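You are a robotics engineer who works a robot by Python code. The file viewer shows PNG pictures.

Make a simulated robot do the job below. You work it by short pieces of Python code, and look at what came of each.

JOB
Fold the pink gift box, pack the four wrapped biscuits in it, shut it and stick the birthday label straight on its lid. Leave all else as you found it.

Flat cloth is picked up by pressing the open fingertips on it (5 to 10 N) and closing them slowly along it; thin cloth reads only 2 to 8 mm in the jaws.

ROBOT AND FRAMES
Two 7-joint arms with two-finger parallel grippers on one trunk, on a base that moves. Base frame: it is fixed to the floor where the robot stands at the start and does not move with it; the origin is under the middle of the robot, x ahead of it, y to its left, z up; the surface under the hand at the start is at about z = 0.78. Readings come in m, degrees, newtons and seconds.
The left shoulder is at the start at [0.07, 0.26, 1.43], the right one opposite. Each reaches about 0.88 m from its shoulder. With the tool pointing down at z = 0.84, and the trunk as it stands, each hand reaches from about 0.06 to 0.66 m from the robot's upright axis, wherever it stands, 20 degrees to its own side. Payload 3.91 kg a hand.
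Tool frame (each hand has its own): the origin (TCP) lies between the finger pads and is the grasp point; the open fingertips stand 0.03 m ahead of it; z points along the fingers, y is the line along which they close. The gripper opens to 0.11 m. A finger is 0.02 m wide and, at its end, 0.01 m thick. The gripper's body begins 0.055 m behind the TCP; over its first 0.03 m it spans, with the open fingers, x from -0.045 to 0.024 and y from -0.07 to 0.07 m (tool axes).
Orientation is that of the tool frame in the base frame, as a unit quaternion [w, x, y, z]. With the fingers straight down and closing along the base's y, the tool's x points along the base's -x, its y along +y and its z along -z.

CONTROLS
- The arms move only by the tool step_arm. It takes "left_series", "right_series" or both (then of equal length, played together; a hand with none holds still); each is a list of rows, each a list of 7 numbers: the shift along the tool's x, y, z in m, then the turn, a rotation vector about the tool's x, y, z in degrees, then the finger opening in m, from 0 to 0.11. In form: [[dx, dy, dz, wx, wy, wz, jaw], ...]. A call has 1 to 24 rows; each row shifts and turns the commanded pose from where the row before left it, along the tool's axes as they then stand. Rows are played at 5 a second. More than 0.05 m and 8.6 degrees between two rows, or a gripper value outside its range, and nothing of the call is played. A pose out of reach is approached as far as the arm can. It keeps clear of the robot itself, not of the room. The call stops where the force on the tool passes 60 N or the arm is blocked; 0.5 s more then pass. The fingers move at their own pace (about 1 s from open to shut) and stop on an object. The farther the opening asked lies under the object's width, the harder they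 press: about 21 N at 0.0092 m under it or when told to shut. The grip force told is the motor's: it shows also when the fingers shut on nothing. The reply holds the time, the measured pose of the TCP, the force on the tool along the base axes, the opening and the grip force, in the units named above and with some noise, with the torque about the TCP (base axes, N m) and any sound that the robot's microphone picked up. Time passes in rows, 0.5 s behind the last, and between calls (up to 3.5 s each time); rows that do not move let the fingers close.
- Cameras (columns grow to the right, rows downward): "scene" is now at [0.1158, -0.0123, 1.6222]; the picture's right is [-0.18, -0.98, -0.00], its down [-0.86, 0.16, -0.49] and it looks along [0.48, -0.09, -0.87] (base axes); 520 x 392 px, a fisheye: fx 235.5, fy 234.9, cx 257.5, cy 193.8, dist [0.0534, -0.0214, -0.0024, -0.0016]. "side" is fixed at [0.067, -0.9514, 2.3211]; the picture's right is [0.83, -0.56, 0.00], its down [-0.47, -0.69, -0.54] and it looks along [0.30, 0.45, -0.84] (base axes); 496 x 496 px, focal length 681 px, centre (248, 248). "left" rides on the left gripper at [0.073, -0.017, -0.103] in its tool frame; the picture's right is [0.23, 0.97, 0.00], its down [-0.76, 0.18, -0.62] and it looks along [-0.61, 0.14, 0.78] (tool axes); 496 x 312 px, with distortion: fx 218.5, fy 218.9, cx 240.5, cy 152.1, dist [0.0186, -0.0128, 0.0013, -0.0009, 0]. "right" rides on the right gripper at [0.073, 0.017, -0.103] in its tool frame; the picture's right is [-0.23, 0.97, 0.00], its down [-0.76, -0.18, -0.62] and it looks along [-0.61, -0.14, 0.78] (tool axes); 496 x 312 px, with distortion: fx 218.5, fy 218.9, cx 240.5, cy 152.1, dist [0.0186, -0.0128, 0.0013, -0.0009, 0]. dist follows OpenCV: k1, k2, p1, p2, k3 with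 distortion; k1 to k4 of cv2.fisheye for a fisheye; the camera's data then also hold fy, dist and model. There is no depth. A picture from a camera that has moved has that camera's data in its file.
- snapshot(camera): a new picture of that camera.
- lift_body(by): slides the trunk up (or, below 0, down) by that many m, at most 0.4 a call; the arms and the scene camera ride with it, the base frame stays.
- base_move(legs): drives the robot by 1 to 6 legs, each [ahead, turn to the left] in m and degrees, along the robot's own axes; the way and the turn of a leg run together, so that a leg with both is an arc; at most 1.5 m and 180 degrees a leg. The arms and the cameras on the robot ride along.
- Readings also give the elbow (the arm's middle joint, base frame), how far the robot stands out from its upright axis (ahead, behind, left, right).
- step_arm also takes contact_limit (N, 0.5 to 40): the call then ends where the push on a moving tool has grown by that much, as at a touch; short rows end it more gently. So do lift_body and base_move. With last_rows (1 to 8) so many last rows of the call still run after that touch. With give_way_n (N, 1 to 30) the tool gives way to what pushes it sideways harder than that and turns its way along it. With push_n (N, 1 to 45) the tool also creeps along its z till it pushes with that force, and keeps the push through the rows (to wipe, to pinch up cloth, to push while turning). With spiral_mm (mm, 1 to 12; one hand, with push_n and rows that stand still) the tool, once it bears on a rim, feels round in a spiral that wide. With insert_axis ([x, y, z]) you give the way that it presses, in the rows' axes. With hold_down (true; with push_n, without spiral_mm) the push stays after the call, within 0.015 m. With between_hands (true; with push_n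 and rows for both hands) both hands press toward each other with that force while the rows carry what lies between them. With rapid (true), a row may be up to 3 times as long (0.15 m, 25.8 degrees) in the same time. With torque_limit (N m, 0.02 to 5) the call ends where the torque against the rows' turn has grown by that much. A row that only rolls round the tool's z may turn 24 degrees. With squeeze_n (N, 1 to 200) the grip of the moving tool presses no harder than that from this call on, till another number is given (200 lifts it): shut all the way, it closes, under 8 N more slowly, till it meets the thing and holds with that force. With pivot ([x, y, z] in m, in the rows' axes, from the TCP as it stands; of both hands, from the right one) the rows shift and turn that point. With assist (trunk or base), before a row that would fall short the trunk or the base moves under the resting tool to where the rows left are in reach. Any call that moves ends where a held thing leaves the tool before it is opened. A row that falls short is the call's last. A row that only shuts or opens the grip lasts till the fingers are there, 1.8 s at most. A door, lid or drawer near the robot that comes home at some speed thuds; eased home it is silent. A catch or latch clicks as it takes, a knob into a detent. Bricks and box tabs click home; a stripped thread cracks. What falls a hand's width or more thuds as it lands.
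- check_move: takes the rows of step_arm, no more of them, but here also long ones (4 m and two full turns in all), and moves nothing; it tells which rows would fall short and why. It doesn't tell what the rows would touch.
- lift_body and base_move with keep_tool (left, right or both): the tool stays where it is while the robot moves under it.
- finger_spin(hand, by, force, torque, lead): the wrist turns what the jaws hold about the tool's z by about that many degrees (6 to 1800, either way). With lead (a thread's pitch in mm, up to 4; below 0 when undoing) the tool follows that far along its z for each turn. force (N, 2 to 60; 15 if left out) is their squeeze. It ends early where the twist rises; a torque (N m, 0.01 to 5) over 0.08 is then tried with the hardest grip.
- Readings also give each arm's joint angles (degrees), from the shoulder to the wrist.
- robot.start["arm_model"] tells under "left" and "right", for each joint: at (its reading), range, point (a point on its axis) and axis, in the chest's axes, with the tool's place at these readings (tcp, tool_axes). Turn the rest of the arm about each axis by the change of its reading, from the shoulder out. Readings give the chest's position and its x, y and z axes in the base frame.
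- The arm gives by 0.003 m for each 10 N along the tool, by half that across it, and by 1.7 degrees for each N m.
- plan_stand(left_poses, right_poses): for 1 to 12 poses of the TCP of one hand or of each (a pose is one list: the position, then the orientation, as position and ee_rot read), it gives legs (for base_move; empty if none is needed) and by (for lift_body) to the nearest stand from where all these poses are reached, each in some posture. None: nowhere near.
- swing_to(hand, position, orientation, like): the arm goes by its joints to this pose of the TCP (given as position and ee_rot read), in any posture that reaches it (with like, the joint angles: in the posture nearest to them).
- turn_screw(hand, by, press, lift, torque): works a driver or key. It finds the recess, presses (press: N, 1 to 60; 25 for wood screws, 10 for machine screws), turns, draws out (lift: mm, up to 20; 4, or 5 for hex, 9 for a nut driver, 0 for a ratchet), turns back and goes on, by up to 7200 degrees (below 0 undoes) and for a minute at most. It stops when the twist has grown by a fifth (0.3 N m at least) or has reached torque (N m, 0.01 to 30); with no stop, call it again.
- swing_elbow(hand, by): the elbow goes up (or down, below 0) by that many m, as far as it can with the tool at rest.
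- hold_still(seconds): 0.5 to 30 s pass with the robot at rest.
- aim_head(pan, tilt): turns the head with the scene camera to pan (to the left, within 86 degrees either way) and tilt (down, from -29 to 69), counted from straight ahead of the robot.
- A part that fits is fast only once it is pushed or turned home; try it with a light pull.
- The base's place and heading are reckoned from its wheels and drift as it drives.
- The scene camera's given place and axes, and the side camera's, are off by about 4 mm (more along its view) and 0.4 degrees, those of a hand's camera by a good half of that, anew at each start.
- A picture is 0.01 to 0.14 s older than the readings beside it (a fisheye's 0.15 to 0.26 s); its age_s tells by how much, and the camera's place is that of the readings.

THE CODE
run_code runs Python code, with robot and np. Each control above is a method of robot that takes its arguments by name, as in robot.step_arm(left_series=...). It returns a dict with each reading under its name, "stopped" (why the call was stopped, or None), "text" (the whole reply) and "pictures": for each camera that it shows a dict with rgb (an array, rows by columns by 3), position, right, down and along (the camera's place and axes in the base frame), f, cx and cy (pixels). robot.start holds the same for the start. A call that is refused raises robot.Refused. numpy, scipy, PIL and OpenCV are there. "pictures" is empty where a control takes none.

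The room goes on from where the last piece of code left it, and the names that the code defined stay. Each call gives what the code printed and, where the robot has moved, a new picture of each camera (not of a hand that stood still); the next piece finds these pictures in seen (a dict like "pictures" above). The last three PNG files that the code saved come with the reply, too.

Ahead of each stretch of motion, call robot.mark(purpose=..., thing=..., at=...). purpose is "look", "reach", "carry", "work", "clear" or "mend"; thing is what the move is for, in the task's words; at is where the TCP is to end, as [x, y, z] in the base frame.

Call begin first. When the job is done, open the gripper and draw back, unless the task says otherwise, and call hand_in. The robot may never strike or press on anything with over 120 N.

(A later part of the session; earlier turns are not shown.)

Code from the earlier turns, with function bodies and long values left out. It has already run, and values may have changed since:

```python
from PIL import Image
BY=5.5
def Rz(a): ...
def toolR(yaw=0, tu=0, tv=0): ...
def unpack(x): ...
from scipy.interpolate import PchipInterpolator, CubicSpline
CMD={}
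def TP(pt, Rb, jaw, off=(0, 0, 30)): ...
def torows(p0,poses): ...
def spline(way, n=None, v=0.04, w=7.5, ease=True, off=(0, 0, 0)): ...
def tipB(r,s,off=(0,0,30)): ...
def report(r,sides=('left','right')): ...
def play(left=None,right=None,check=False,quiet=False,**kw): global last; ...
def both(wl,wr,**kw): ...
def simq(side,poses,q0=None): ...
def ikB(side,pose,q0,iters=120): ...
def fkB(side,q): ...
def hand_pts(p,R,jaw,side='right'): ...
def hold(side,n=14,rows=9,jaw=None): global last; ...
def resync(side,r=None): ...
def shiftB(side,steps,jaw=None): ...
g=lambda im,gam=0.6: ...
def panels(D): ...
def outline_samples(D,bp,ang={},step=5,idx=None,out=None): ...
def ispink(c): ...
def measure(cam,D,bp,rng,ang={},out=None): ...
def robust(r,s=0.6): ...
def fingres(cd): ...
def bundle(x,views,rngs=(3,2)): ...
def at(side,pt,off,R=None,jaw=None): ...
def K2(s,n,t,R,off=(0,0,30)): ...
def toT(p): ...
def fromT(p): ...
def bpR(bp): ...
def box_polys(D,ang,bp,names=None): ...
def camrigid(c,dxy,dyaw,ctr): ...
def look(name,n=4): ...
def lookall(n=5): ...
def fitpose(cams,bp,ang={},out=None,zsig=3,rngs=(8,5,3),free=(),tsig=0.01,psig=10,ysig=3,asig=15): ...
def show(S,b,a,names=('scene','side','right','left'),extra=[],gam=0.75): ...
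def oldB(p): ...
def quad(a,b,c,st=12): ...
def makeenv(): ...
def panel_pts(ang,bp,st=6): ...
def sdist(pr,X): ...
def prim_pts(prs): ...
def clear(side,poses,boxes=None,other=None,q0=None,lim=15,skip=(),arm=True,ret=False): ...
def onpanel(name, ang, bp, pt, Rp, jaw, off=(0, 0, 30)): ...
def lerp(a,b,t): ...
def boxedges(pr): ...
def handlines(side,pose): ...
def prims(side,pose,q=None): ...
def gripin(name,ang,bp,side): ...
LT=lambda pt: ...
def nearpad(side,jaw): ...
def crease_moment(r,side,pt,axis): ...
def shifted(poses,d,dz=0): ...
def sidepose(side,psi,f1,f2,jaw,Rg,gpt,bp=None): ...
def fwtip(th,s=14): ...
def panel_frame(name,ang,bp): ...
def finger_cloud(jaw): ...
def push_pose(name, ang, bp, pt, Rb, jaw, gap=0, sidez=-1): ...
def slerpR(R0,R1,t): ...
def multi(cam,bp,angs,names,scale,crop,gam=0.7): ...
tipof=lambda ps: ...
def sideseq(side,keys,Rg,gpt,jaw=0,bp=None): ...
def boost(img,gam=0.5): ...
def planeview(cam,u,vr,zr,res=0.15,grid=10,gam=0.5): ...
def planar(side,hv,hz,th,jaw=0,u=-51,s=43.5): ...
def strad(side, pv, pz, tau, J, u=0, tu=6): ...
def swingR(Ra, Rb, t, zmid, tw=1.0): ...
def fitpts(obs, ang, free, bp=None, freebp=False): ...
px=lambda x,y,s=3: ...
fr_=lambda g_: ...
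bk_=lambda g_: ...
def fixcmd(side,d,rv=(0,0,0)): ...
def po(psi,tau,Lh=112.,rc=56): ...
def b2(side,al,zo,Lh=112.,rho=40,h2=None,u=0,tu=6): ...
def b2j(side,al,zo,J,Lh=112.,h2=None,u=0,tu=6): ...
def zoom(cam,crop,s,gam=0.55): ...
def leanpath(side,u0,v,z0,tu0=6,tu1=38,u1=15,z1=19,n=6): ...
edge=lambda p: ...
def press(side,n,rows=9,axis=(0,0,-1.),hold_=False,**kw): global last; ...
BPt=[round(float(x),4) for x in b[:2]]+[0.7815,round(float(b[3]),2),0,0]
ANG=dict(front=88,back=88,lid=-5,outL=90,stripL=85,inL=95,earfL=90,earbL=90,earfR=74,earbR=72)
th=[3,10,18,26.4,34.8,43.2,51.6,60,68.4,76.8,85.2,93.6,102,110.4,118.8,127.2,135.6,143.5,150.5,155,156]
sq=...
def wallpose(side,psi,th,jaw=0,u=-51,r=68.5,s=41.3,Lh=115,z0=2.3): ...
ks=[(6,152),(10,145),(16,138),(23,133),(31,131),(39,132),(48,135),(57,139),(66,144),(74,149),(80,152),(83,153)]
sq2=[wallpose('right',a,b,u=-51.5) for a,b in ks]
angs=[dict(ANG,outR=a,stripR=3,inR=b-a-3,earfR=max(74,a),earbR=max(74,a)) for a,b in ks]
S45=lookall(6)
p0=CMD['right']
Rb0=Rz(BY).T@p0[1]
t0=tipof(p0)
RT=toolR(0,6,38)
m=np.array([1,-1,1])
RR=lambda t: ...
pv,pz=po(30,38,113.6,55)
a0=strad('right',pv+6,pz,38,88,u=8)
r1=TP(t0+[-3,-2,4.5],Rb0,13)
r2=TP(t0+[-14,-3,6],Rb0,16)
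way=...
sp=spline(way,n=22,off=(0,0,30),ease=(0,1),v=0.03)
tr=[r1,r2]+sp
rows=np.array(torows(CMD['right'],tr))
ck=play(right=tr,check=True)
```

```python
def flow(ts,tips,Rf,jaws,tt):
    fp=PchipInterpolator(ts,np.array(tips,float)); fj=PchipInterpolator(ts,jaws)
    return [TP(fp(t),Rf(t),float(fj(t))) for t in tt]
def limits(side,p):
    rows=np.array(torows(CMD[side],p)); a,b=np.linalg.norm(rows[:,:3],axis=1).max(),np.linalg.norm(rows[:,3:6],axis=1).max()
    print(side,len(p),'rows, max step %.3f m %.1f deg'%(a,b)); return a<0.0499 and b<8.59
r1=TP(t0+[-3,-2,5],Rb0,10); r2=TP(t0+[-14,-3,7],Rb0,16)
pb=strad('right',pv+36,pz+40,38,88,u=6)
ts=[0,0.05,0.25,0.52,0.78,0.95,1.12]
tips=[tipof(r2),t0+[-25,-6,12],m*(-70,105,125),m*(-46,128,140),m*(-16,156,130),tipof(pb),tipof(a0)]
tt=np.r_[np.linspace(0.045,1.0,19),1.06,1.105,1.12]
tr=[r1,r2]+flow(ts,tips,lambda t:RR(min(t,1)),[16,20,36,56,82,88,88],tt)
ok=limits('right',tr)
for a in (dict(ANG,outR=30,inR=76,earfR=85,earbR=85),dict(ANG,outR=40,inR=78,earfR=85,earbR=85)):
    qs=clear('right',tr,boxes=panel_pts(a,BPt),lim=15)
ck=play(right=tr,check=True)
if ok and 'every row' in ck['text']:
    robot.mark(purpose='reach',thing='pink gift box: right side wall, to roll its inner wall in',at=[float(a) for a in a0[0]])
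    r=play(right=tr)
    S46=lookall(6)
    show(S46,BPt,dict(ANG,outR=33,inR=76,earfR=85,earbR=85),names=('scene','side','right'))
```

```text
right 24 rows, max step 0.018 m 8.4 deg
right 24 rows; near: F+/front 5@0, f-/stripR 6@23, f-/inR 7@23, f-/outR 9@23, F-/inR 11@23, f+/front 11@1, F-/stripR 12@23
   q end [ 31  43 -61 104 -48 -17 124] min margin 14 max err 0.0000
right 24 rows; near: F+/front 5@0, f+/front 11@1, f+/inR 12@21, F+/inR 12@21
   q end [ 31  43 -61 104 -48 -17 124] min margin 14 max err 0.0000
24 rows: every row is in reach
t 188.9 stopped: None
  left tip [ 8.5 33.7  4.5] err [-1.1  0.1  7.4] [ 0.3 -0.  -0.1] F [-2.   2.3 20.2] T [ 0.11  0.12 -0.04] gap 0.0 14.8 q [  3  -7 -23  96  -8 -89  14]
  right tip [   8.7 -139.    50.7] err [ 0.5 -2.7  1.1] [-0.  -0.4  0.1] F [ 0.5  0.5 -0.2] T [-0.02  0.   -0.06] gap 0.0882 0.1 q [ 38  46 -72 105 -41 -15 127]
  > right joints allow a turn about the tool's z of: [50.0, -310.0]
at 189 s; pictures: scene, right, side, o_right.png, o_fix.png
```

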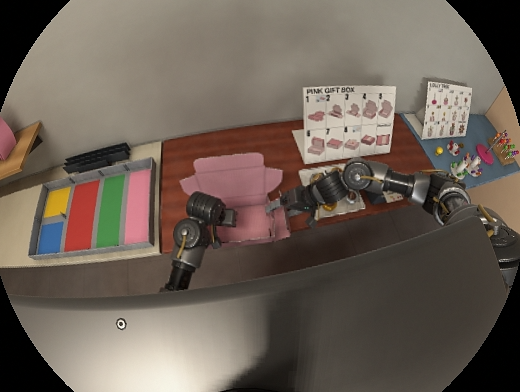

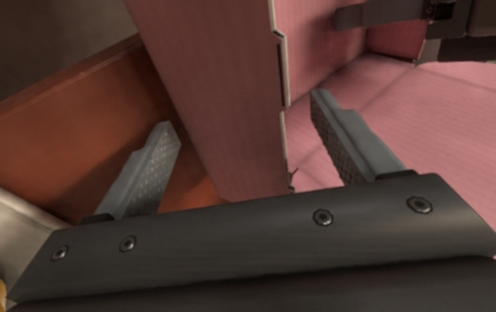

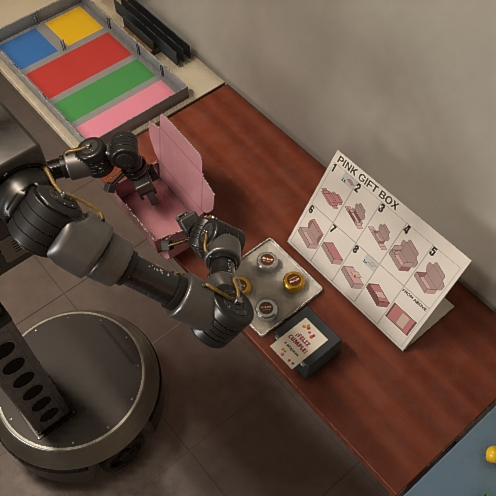

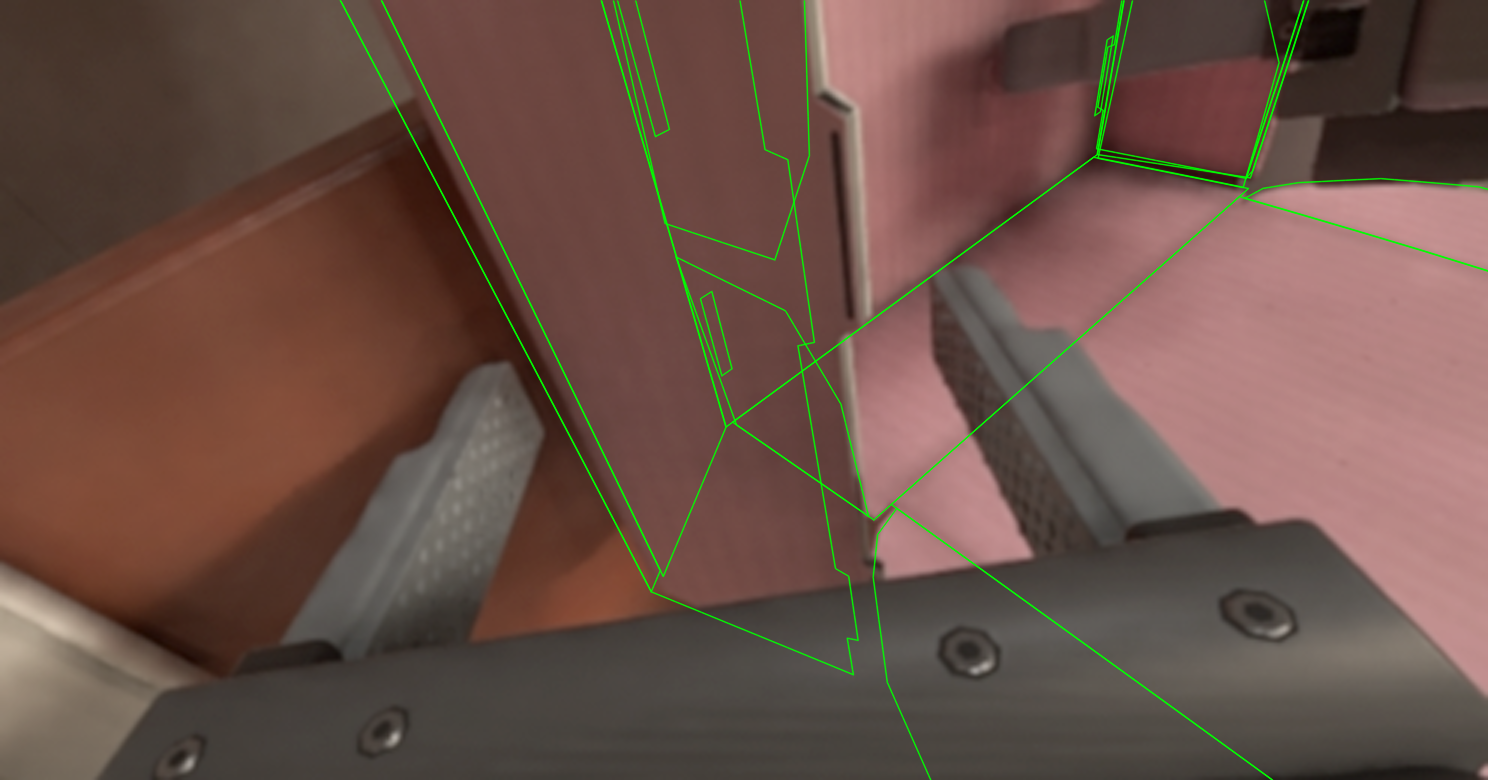

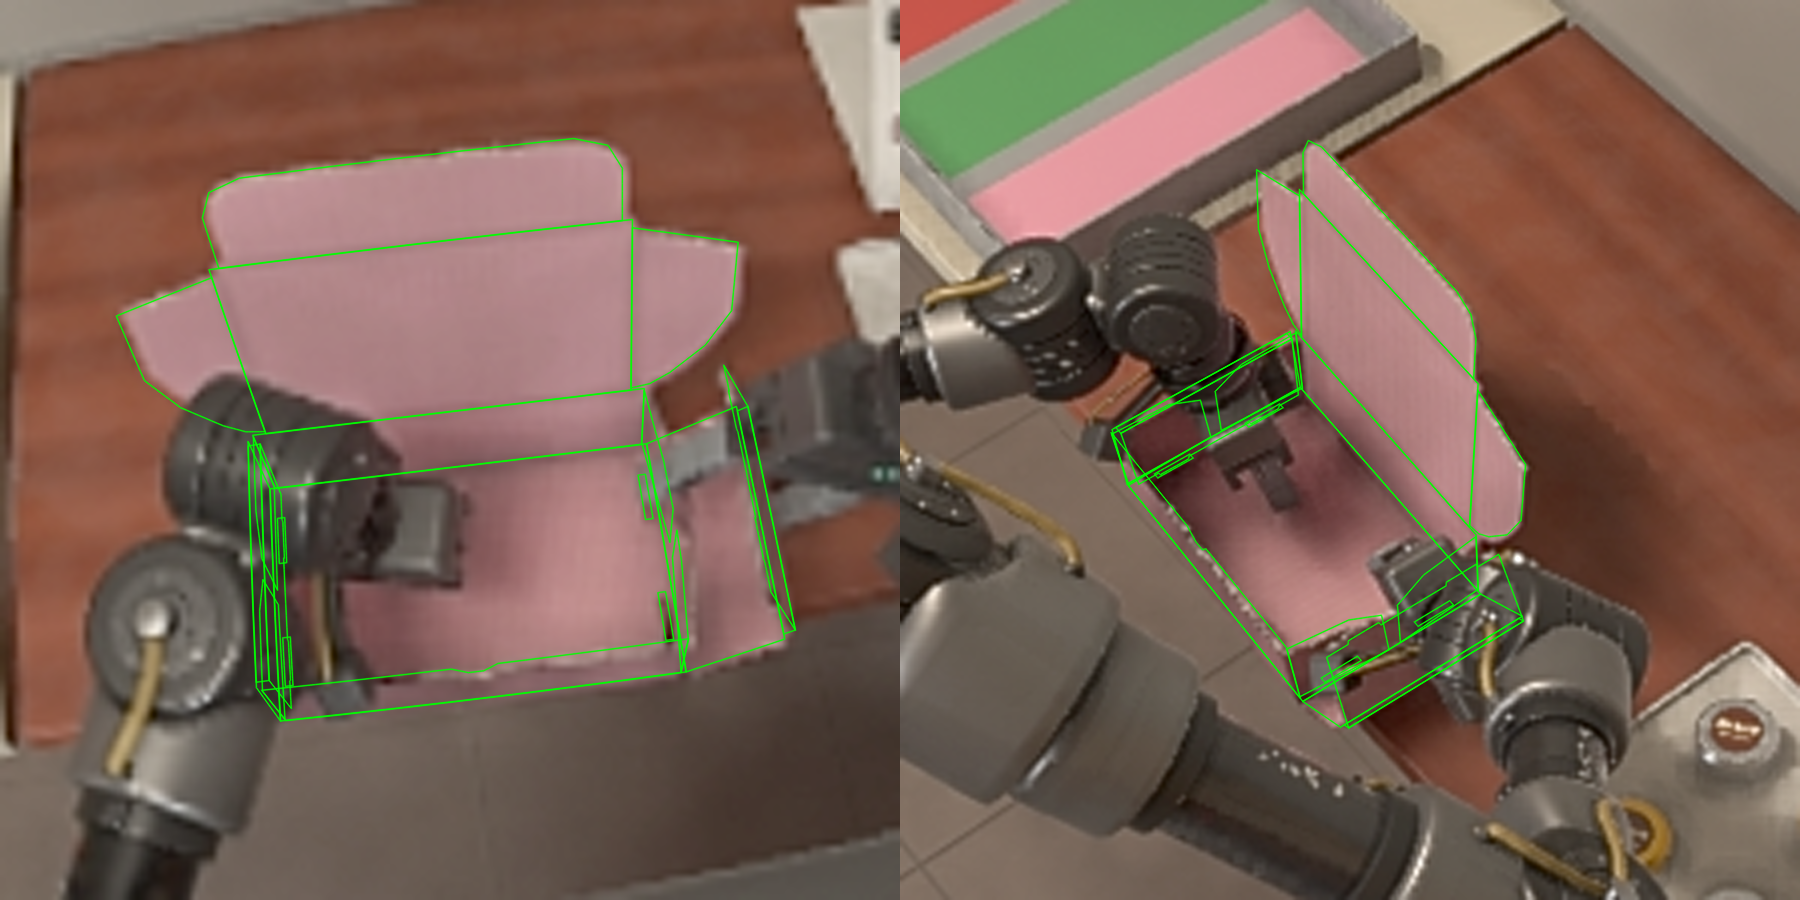

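```python
fixcmd('right',(0.3,-2.2,0.8))
Lh=113.6
def strad2(side,pv,pz,tau,J,u,tu):
    sg=1 if side=='left' else -1; k=np.clip((tu-6)/12,0,1)
    return TP((u,sg*pv,pz),toolR(0,tu,-sg*tau),J,off=(8*k,sg*J/2,30-0.5*k))
def b2l(side,al,zo,rho,u,tu,Lh,h2=70):
    a=np.radians(al); pv,pz=Lh-rho*np.sin(a)-1.5*np.cos(a),h2-rho*np.cos(a)+1.5*np.sin(a)
    dv,dz=Lh+1.5-pv,pz-zo
    return strad2(side,Lh+1.5,zo,np.degrees(np.arctan2(dz,dv)),np.hypot(dv,dz),u,tu)
ps=[(37,88),(46,88),(55,88),(64,88),(73,88),(81,81),(86,70),(89,58)]
B1=[strad('right',*po(p,38,Lh,55),38,J,u=8) for p,J in ps]
kk=[(103,53,40,8,7),(90,49,41,8,11),(77,44,41.5,8,15.5),(64,39,42,9,20),(52,34,43,10,24.5),(41,29,45,11.5,28.5),(31,24.5,47,13,32)]
B2=[b2l('right',*k,Lh) for k in kk]
B2+=[strad2('right',Lh+1.5,20.5,7,21.5,14,35),strad2('right',Lh+1.5,17.5,4,16.5,15,37),strad2('right',Lh+1.5,15.5,1.5,12,15.5,38)]
le=strad2('right',Lh+1.5,15,0,9.4,15.7,38)
B2+=[(le[0],le[1],0.007),(le[0],le[1],0.0)]
seq=B1+B2
js=[CMD['right'][2]]+[p[2] for p in seq]
seq2=[(p[0],p[1],(js[i]+js[i+1])/2 if (abs(js[i]-js[i+1])>0.0065 and i<10) else js[i+1]) for i,p in enumerate(seq)]
for i in range(1,len(seq2)):
    if 0<abs(seq2[i][2]-seq2[i-1][2])<0.003: seq2[i]=(seq2[i][0],seq2[i][1],seq2[i-1][2])
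print([round(p[2]*1000,1) for p in seq2]); print([tipof(p).round(0) for p in seq2[8:]]); print([edge(p).round(0) for p in seq2[-6:]])
limits('right',seq2)
an=[dict(ANG,outR=p,inR=75,earfR=max(85,p),earbR=max(85,p)) for p,J in ps]+[dict(ANG,outR=90,inR=180-k[0],earfR=90,earbR=90) for k in kk]+[dict(ANG,outR=90,stripR=f,inR=180-f-al,earfR=90,earbR=90) for f,al in [(15,19),(30,10),(45,3),(50,0),(50,0)]]
qs=clear('right',seq2,boxes=lambda i:panel_pts(an[i],BPt),lim=14)
print([np.round(q[0]).astype(int) for q in qs[8::3]])
ck=play(right=seq2+[TP((22,-110.4,0),toolR(0,38,0),0)],check=True)
```

```text
[88.0, 88.0, 88.0, 88.0, 88.0, 84.5, 75.5, 64.0, np.float64(53.3), np.float64(48.1), np.float64(48.1), np.float64(42.3), np.float64(37.9), np.float64(33.1), np.float64(27.6), 21.5, 16.5, 12.0, 7.0, 0.0]
[array([  9., -95.,  67.]), array([ 11., -94.,  61.]), array([ 14., -94.,  54.]), array([ 17., -96.,  48.]), array([ 17., -98.,  42.]), array([  19., -100.,   36.]), array([  20., -102.,   31.]), array([  21., -105.,   26.]), array([  22., -107.,   22.]), array([  22., -109.,   20.]), array([  22., -110.,   20.]), array([  22., -110.,   20.])]
[array([ -45., -115.,   89.]), array([ -48., -112.,   81.]), array([ -49., -111.,   76.]), array([ -49., -111.,   72.]), array([ -49., -110.,   72.]), array([ -49., -110.,   72.])]
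right 20 rows, max step 0.014 m 7.6 deg
right 20 rows; near: f+/inR -4@19, F+/inR -4@19, F-/outR -4@19, f-/outR -4@19, F-/stripR -3@19, F+/stripR -2@19, f-/earbR -1@19, F-/earbR -1@19, F-/earfR -1@19, f+/earbR 1@19, F+/earfR 1@19, F+/earbR 1@19, f-/stripR 1@1, f-/earfR 2@19, f-/inR 2@1, f+/earfR 2@19, body/stripR 4@18, f+/outR 4@19, F+/outR 4@19, F-/inR 4@19, body/inR 4@18, body/outR 9@18, body/earfR 10@18, f-/base 13@19, f+/base 13@19, f-/table 14@18, f+/table 14@19
   q end [  43   26 -107  107   16  -83   92] min margin 27 max err 0.0000
[array([ 35,  38, -63, 108, -53, -26, 133]), array([ 33,  31, -66, 111, -56, -55, 136]), array([ 30,  32, -80, 112, -10, -70, 101]), array([  43,   26, -108,  108,   16,  -81,   94])]
21 rows: every row is in reach
at 189 s; pictures: scene, side
```

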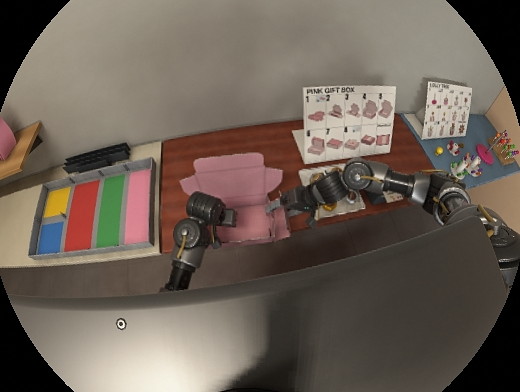

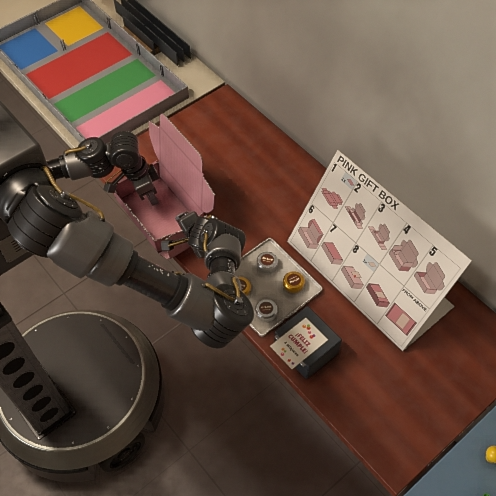

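```python
robot.mark(purpose='work',thing='pink gift box: stand the right side wall up and roll its inner wall down',at=[float(a) for a in seq2[-1][0]])
r=play(right=seq2,squeeze_n=12)
S47=lookall(6)
ANG.update(outR=90,stripR=55,inR=125,earfR=90,earbR=90)
Image.fromarray(planeview(S47['right'],-71,(-80,-135),(-5,85),0.08,5,0.6)).save('z1.png')
show(S47,BPt,ANG,names=('scene','side'))
```

```text
t 193.2 stopped: None
  left tip [ 9.1 33.6  4.6] err [-0.8  0.2  7.4] [-0.2 -0.5 -0.1] F [-0.8  0.  21.8] T [0.01 0.12 0.  ] gap 0.0 14.5 q [  3  -7 -23  96  -9 -88  14]
  right tip [  20.6 -102.1   25.2] err [-1.8  7.9  5.5] [ 1.1 -0.3 -0.1] F [ 2.  14.2 15.6] T [ 0.4   0.12 -0.05] gap 0.0593 12.9 q [  45   25 -102  108  -13  -83  117]
  > right joints allow a turn about the tool's z of: [190.0, -360.0]
at 193 s; pictures: scene, right, side, z1.png, o_fix.png
```

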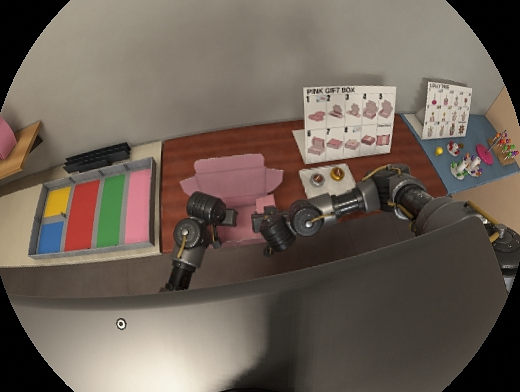

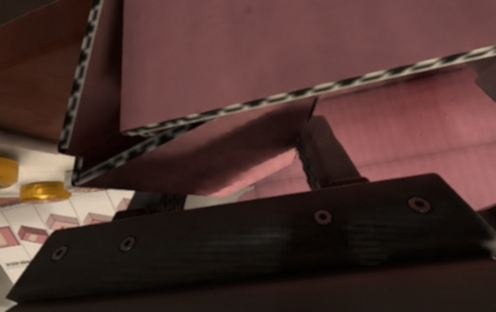

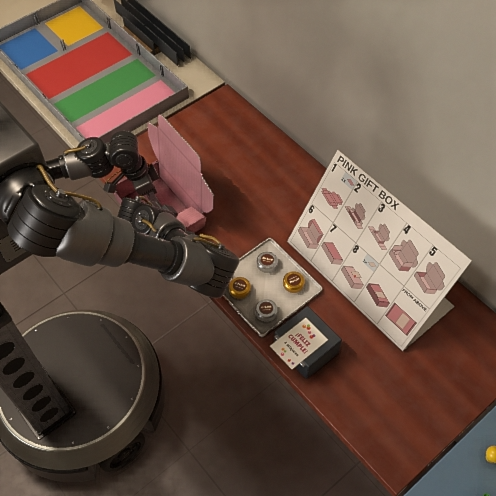

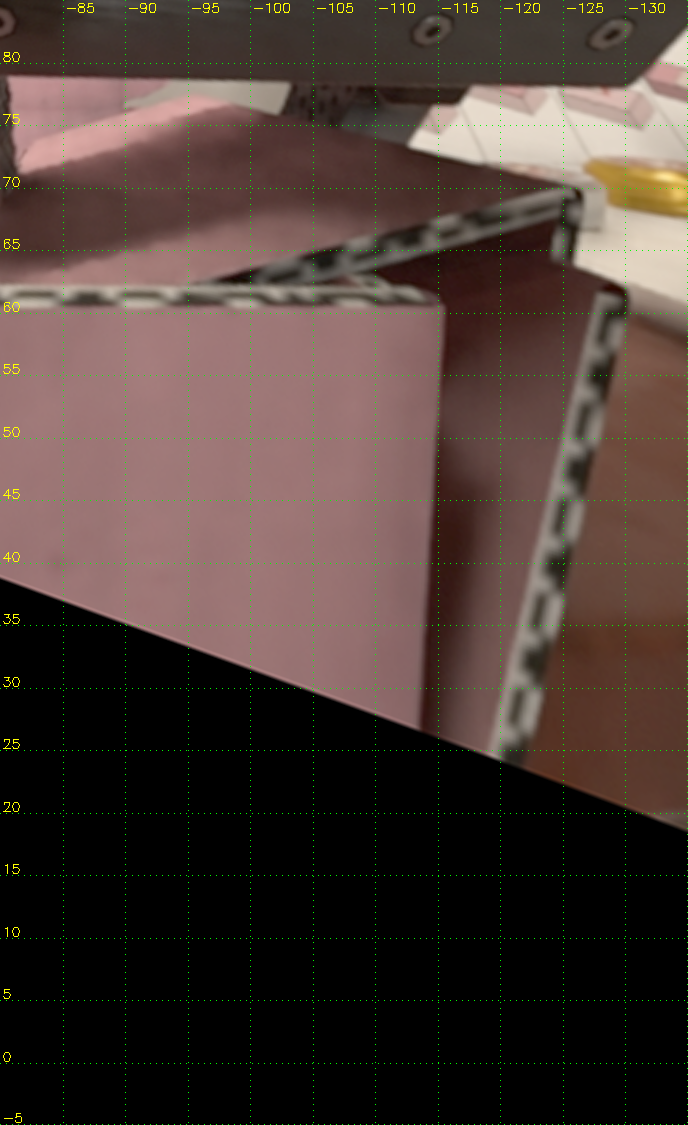

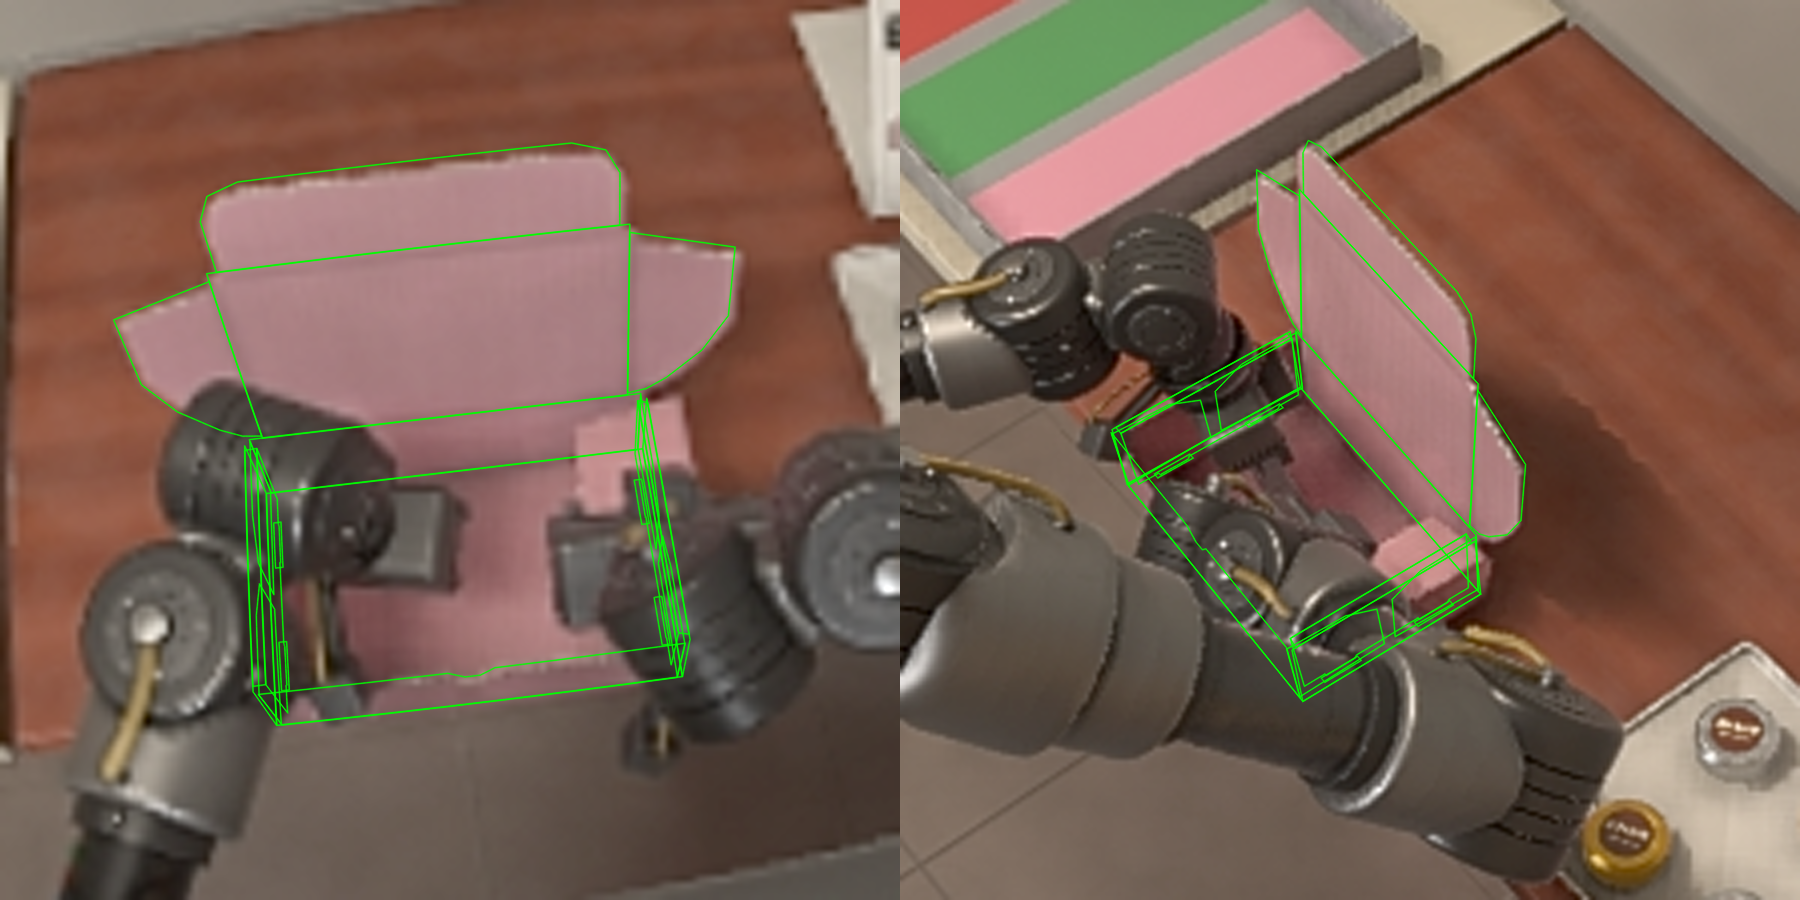

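```python
Image.fromarray(g(S47['right']['rgb'],0.6)).resize((1488,936),Image.BICUBIC).save('raw0.png')
kk=[(129,21,1,37.5,66),(128.5,25,4,35,82),(126.5,31,10,30,88),(124,39,17,25,88),(121.5,46,24,20,88),(119,52,31,15.5,88),(116.5,56,37,12,88),(115.3,57.5,41,10,88)]
us=[15,15,14,13,12,11,10,10]
rec=[strad2('right',pv,pz,tau,J,u,tu) for (pv,pz,tau,tu,J),u in zip(kk,us)]
ok=limits('right',rec)
for i,(ps_,f2) in enumerate([(79,115),(79,100),(80,90),(81,85),(82,80),(85,78),(88,78),(90,78)]):
    w,_=clear('right',[rec[i]],boxes=panel_pts(dict(ANG,outR=ps_,stripR=0,inR=f2),BPt),lim=8,arm=False,ret=True); print(i,{k:round(v[0]) for k,v in w.items()})
ck=play(right=rec,check=True)
if ok and 'every row' in ck['text']:
    robot.mark(purpose='mend',thing='pink gift box: get the inner finger back over the right inner wall',at=[float(a) for a in rec[-1][0]])
    r=play(right=rec,squeeze_n=21)
    S48=lookall(6)
    show(S48,BPt,dict(ANG,outR=89,stripR=0,inR=78),names=('scene','side','right'))
```

```text
right 8 rows, max step 0.015 m 8.6 deg
0 {('f+', 'inR'): 5, ('f-', 'outR'): 6, ('f-', 'stripR'): 7, ('F+', 'inR'): 5, ('F-', 'outR'): 4, ('F-', 'stripR'): 3, ('F-', 'inR'): 4}
1 {('f-', 'outR'): 6, ('f-', 'stripR'): 6, ('F-', 'outR'): 5, ('F-', 'stripR'): 4, ('F-', 'inR'): 6}
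2 {('f-', 'outR'): 7, ('f-', 'stripR'): 7, ('F-', 'outR'): 7, ('F-', 'stripR'): 7}
3 {('f-', 'outR'): 5, ('f-', 'stripR'): 7, ('F-', 'outR'): 7, ('F-', 'stripR'): 7}
4 {('f-', 'outR'): 2, ('f-', 'stripR'): 6, ('F-', 'outR'): 7, ('F-', 'stripR'): 7}
5 {('f-', 'earbR'): 8, ('f-', 'outR'): 1, ('f-', 'stripR'): 5}
6 {('f-', 'earbR'): 7, ('f-', 'outR'): 2, ('f-', 'stripR'): 4}
7 {('f-', 'earbR'): 6, ('f-', 'outR'): 3, ('f-', 'stripR'): 5}
8 rows: every row is in reach
at 193 s; pictures: scene, side, raw0.png
```

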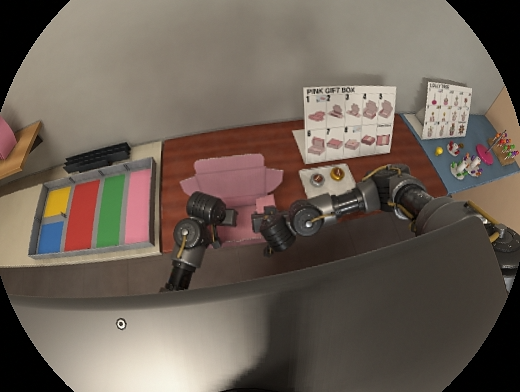

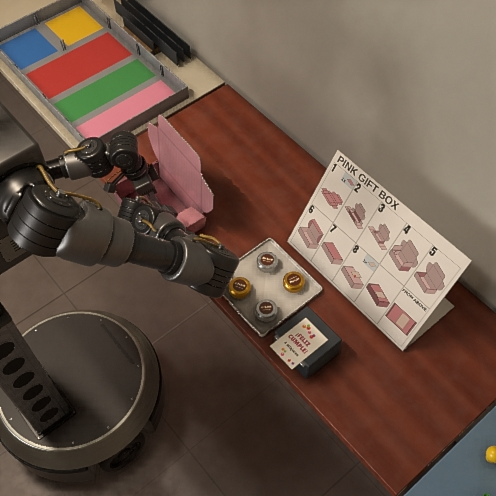

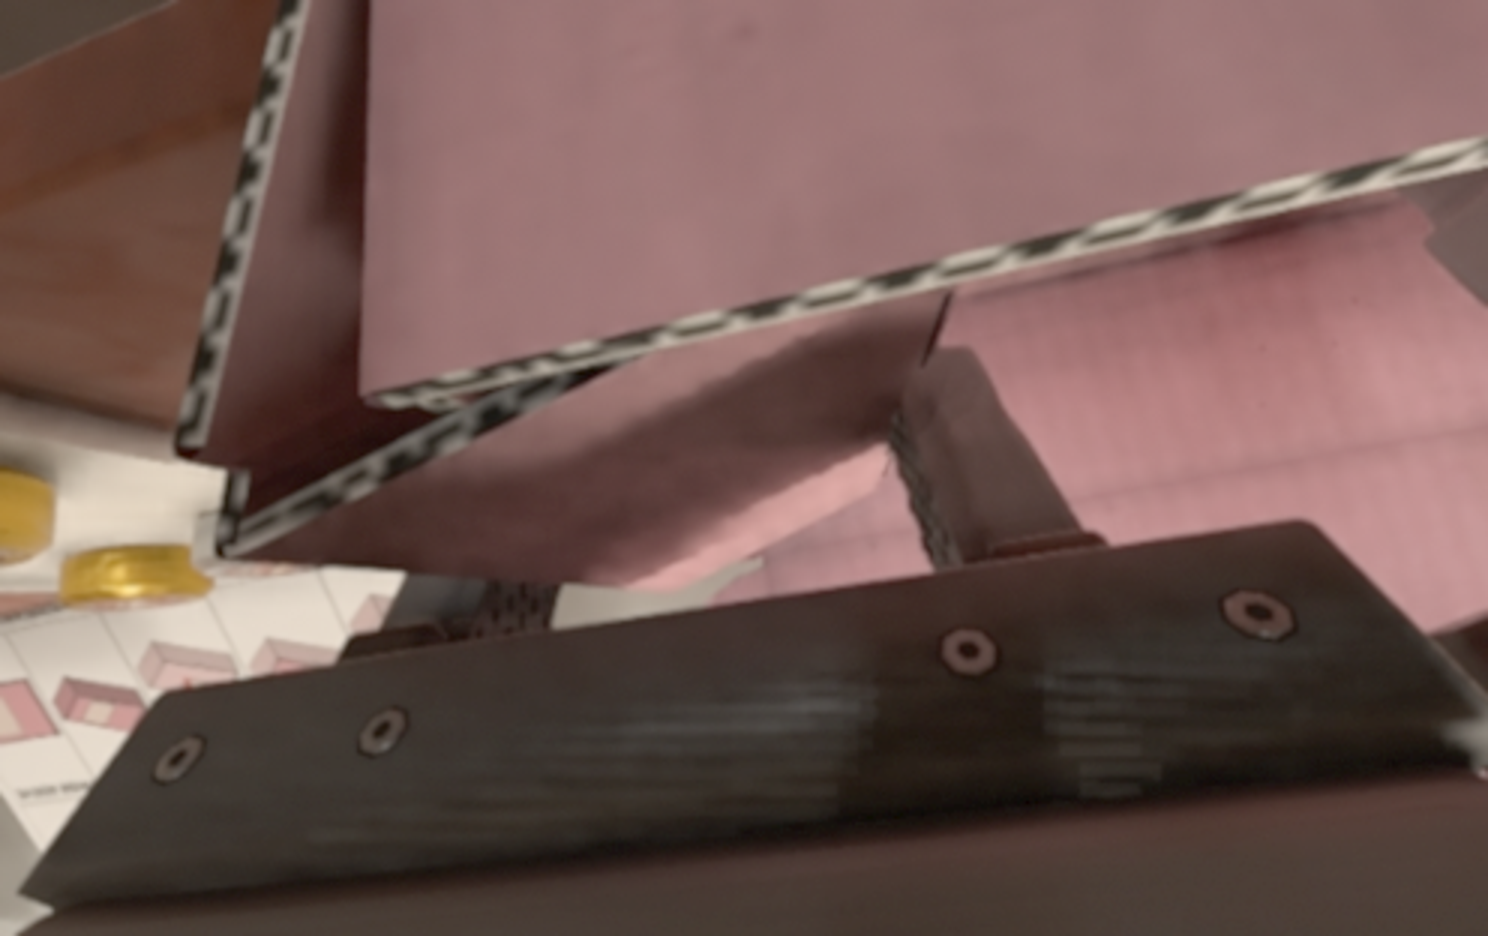

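```python
kk=[(129,21,1,37.5,68),(128.5,24,3.5,35,84),(127,29,8.5,31,88),(125,35.5,14.5,26.5,88),(122.5,42,20.5,22,88),(120.5,48,26.5,18,88),(118,53,32.5,14.5,88),(116,56.5,37.5,11.5,88),(115.1,57.5,41,10,88)]
us=[15,15,14,13,12,11,10,10,10]
rec=[strad2('right',pv,pz,tau,J,u,tu) for (pv,pz,tau,tu,J),u in zip(kk,us)]
ok=limits('right',rec)
ck=play(right=rec,check=True)
if ok and 'every row' in ck['text']:
    robot.mark(purpose='mend',thing='pink gift box: get the inner finger back over the right inner wall',at=[float(a) for a in rec[-1][0]])
    r=play(right=rec,squeeze_n=21)
    S48=lookall(6)
    show(S48,BPt,dict(ANG,outR=89,stripR=0,inR=78),names=('scene','side','right'))
```

```text
right 9 rows, max step 0.016 m 7.5 deg
9 rows: every row is in reach
t 195.4 stopped: None
  left tip [ 9.1 33.6  4.5] err [-0.6 -0.1  7.4] [ 0.4 -0.1 -0.1] F [-3.1  2.6 21.3] T [ 0.11  0.15 -0.03] gap 0.0 14.3 q [  3  -7 -24  96  -8 -88  14]
  right tip [ 12.2 -83.7  85.3] err [-0.4 -1.4 -1.1] [-0.5  0.  -0.1] F [ 0.3 -5.1 -2. ] T [-0.25 -0.07  0.06] gap 0.0891 1.9 q [ 17  27 -30 108 -70 -32 122]
  > right joints allow a turn about the tool's z of: [50.0, -300.0]
at 195 s; pictures: scene, right, side, o_right.png, o_fix.png
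```

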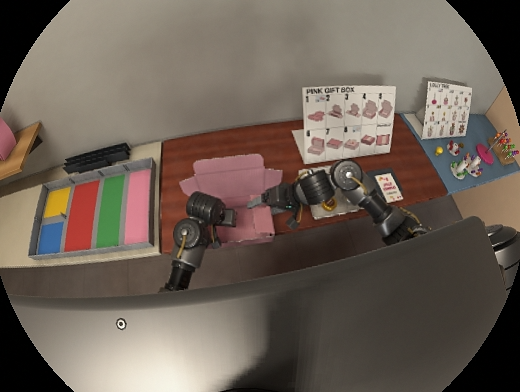

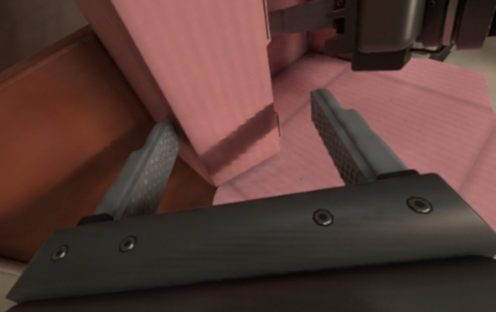

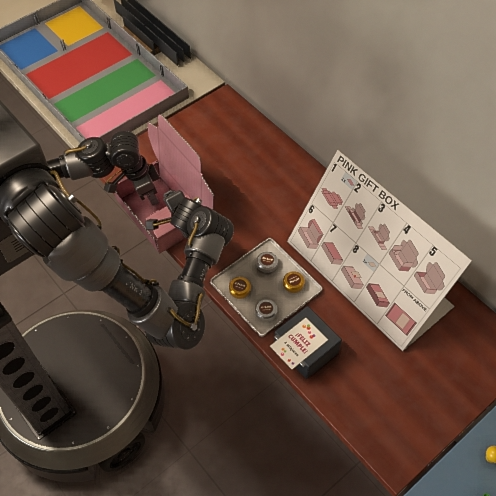

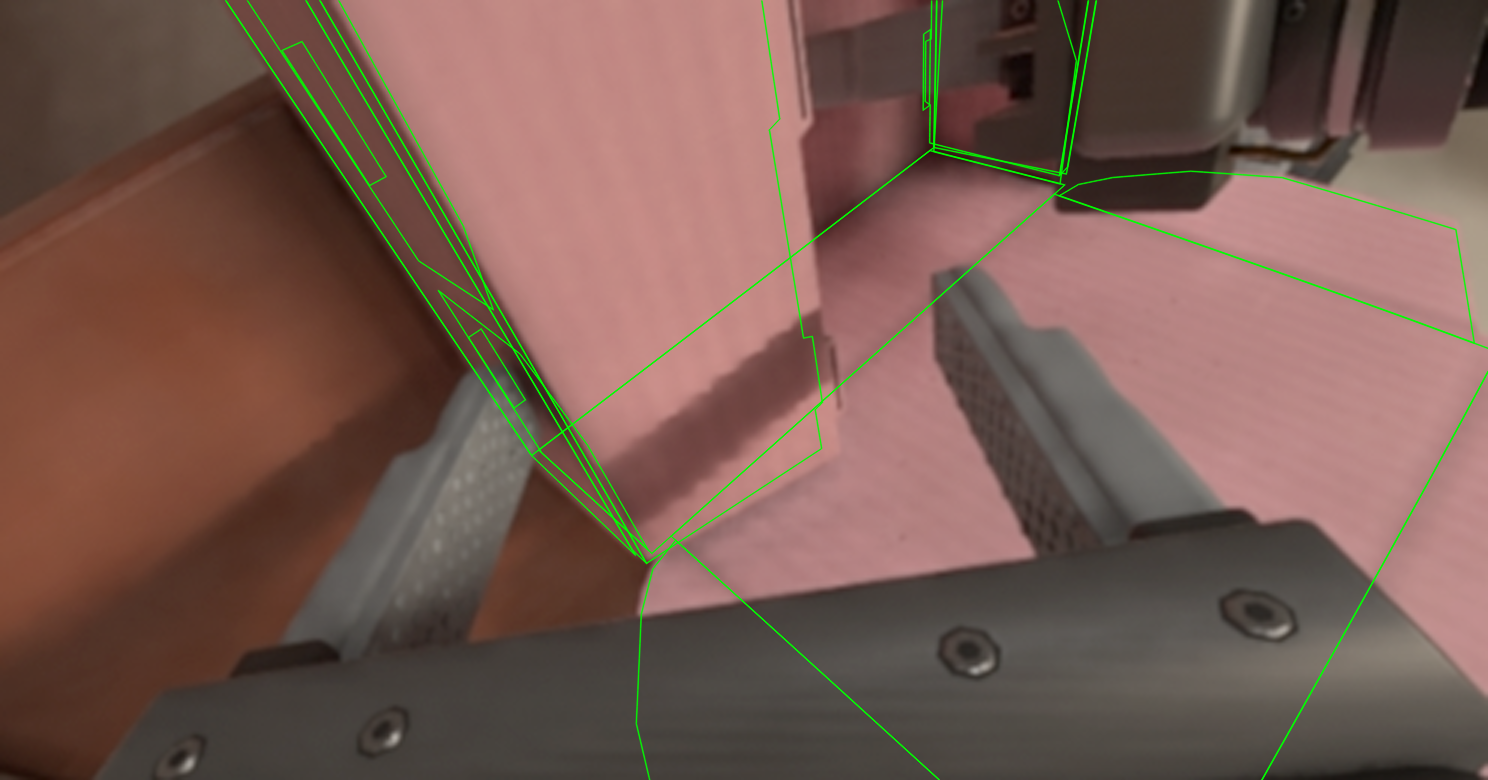

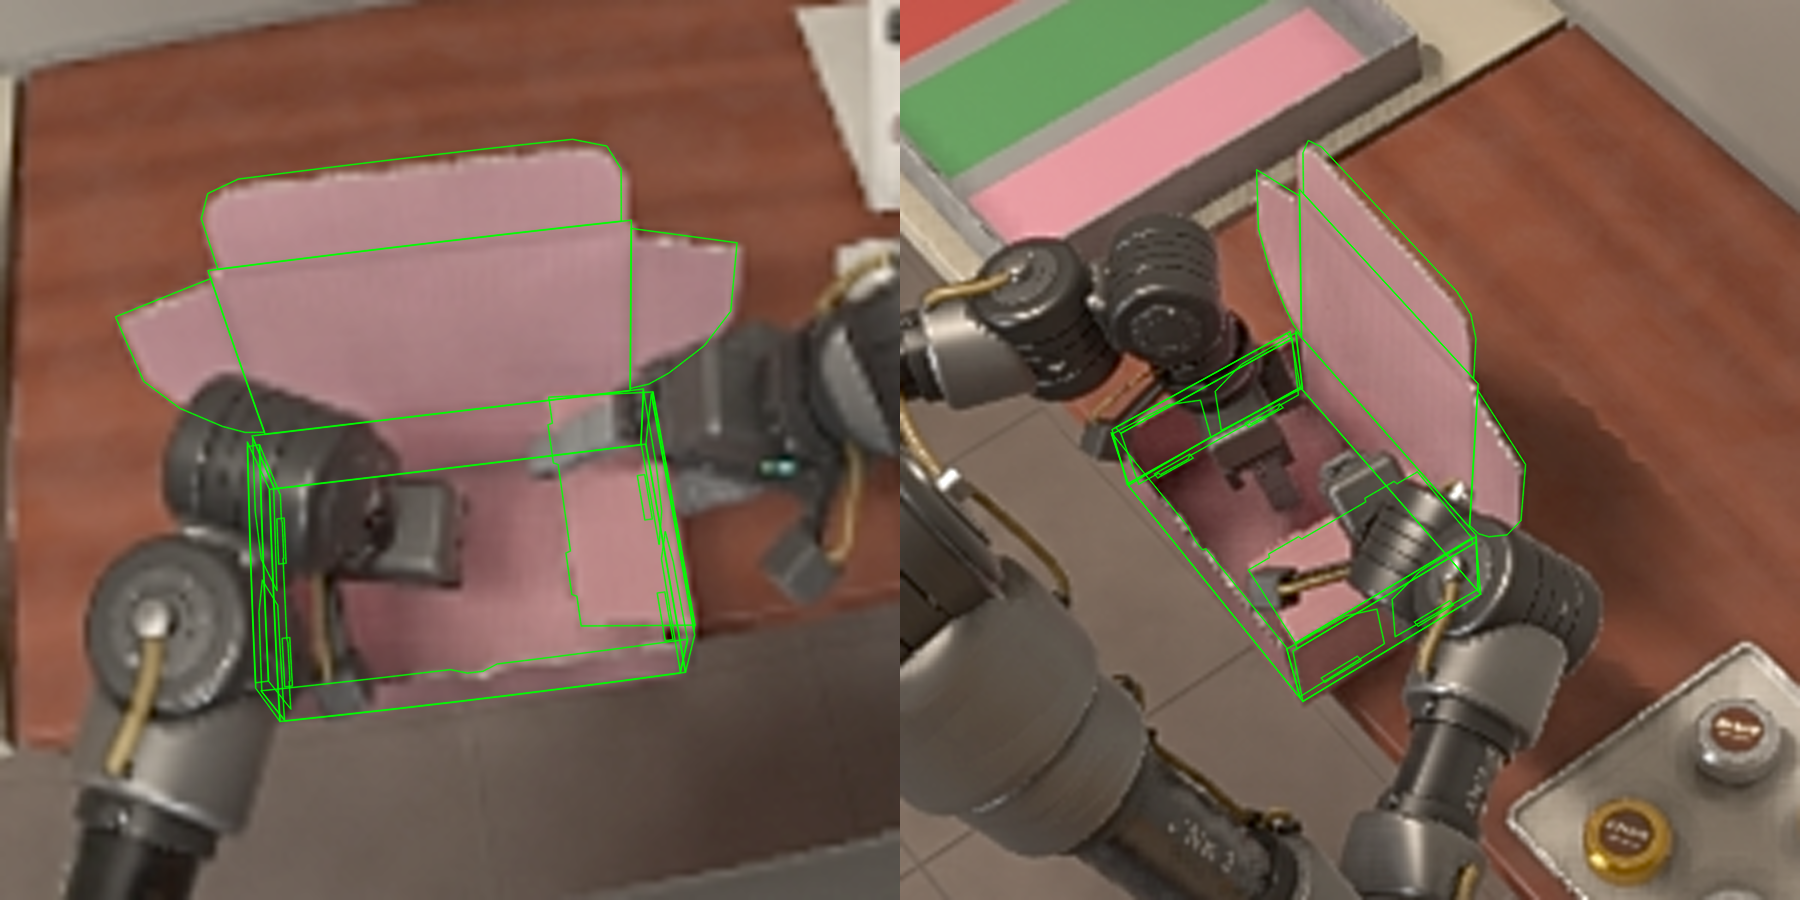

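```python
s1=[strad2('right',115.8,57.5,42,J,10,10) for J in (78,66,55,48,48)]
js=[0.088]+[p[2] for p in s1]
s1=[(p[0],p[1],(js[i]+js[i+1])/2) for i,p in enumerate(s1)]
s1+=[b2l('right',103,54,39,10,11,Lh),b2l('right',90,49.5,40,10,13,Lh)]
s1[-2]=(s1[-2][0],s1[-2][1],0.048); s1[-1]=(s1[-1][0],s1[-1][1],0.048)
print([round(p[2]*1000,1) for p in s1])
if limits('right',s1):
    robot.mark(purpose='work',thing='pink gift box: roll the right inner wall down',at=[float(a) for a in s1[-1][0]])
    r=play(right=s1)
    S49=lookall(4)
    show(S49,BPt,dict(ANG,outR=90,stripR=0,inR=90),names=('right',))
```

```text
[83.0, 72.0, 60.5, 51.5, 48.0, 48.0, 48.0]
right 7 rows, max step 0.007 m 8.2 deg
t 197.2 stopped: None
  left tip [ 9.1 33.6  4.5] err [-0.6  0.   7.4] [ 0.3 -0.1 -0.1] F [-2.1  1.2 20.5] T [0.15 0.14 0.02] gap 0.0 14.5 q [  3  -7 -24  96  -8 -88  14]
  right tip [ 12.9 -95.2  61.1] err [-1.6 -0.3 -0. ] [-0.4  0.1 -0.2] F [-1.4 -2.6  2.6] T [-0.09  0.07 -0.01] gap 0.0486 1.5 q [ 21  27 -40 109 -71 -45 128]
  > right joints allow a turn about the tool's z of: [50.0, -320.0]
at 197 s; pictures: scene, right, side, o_right.png
```

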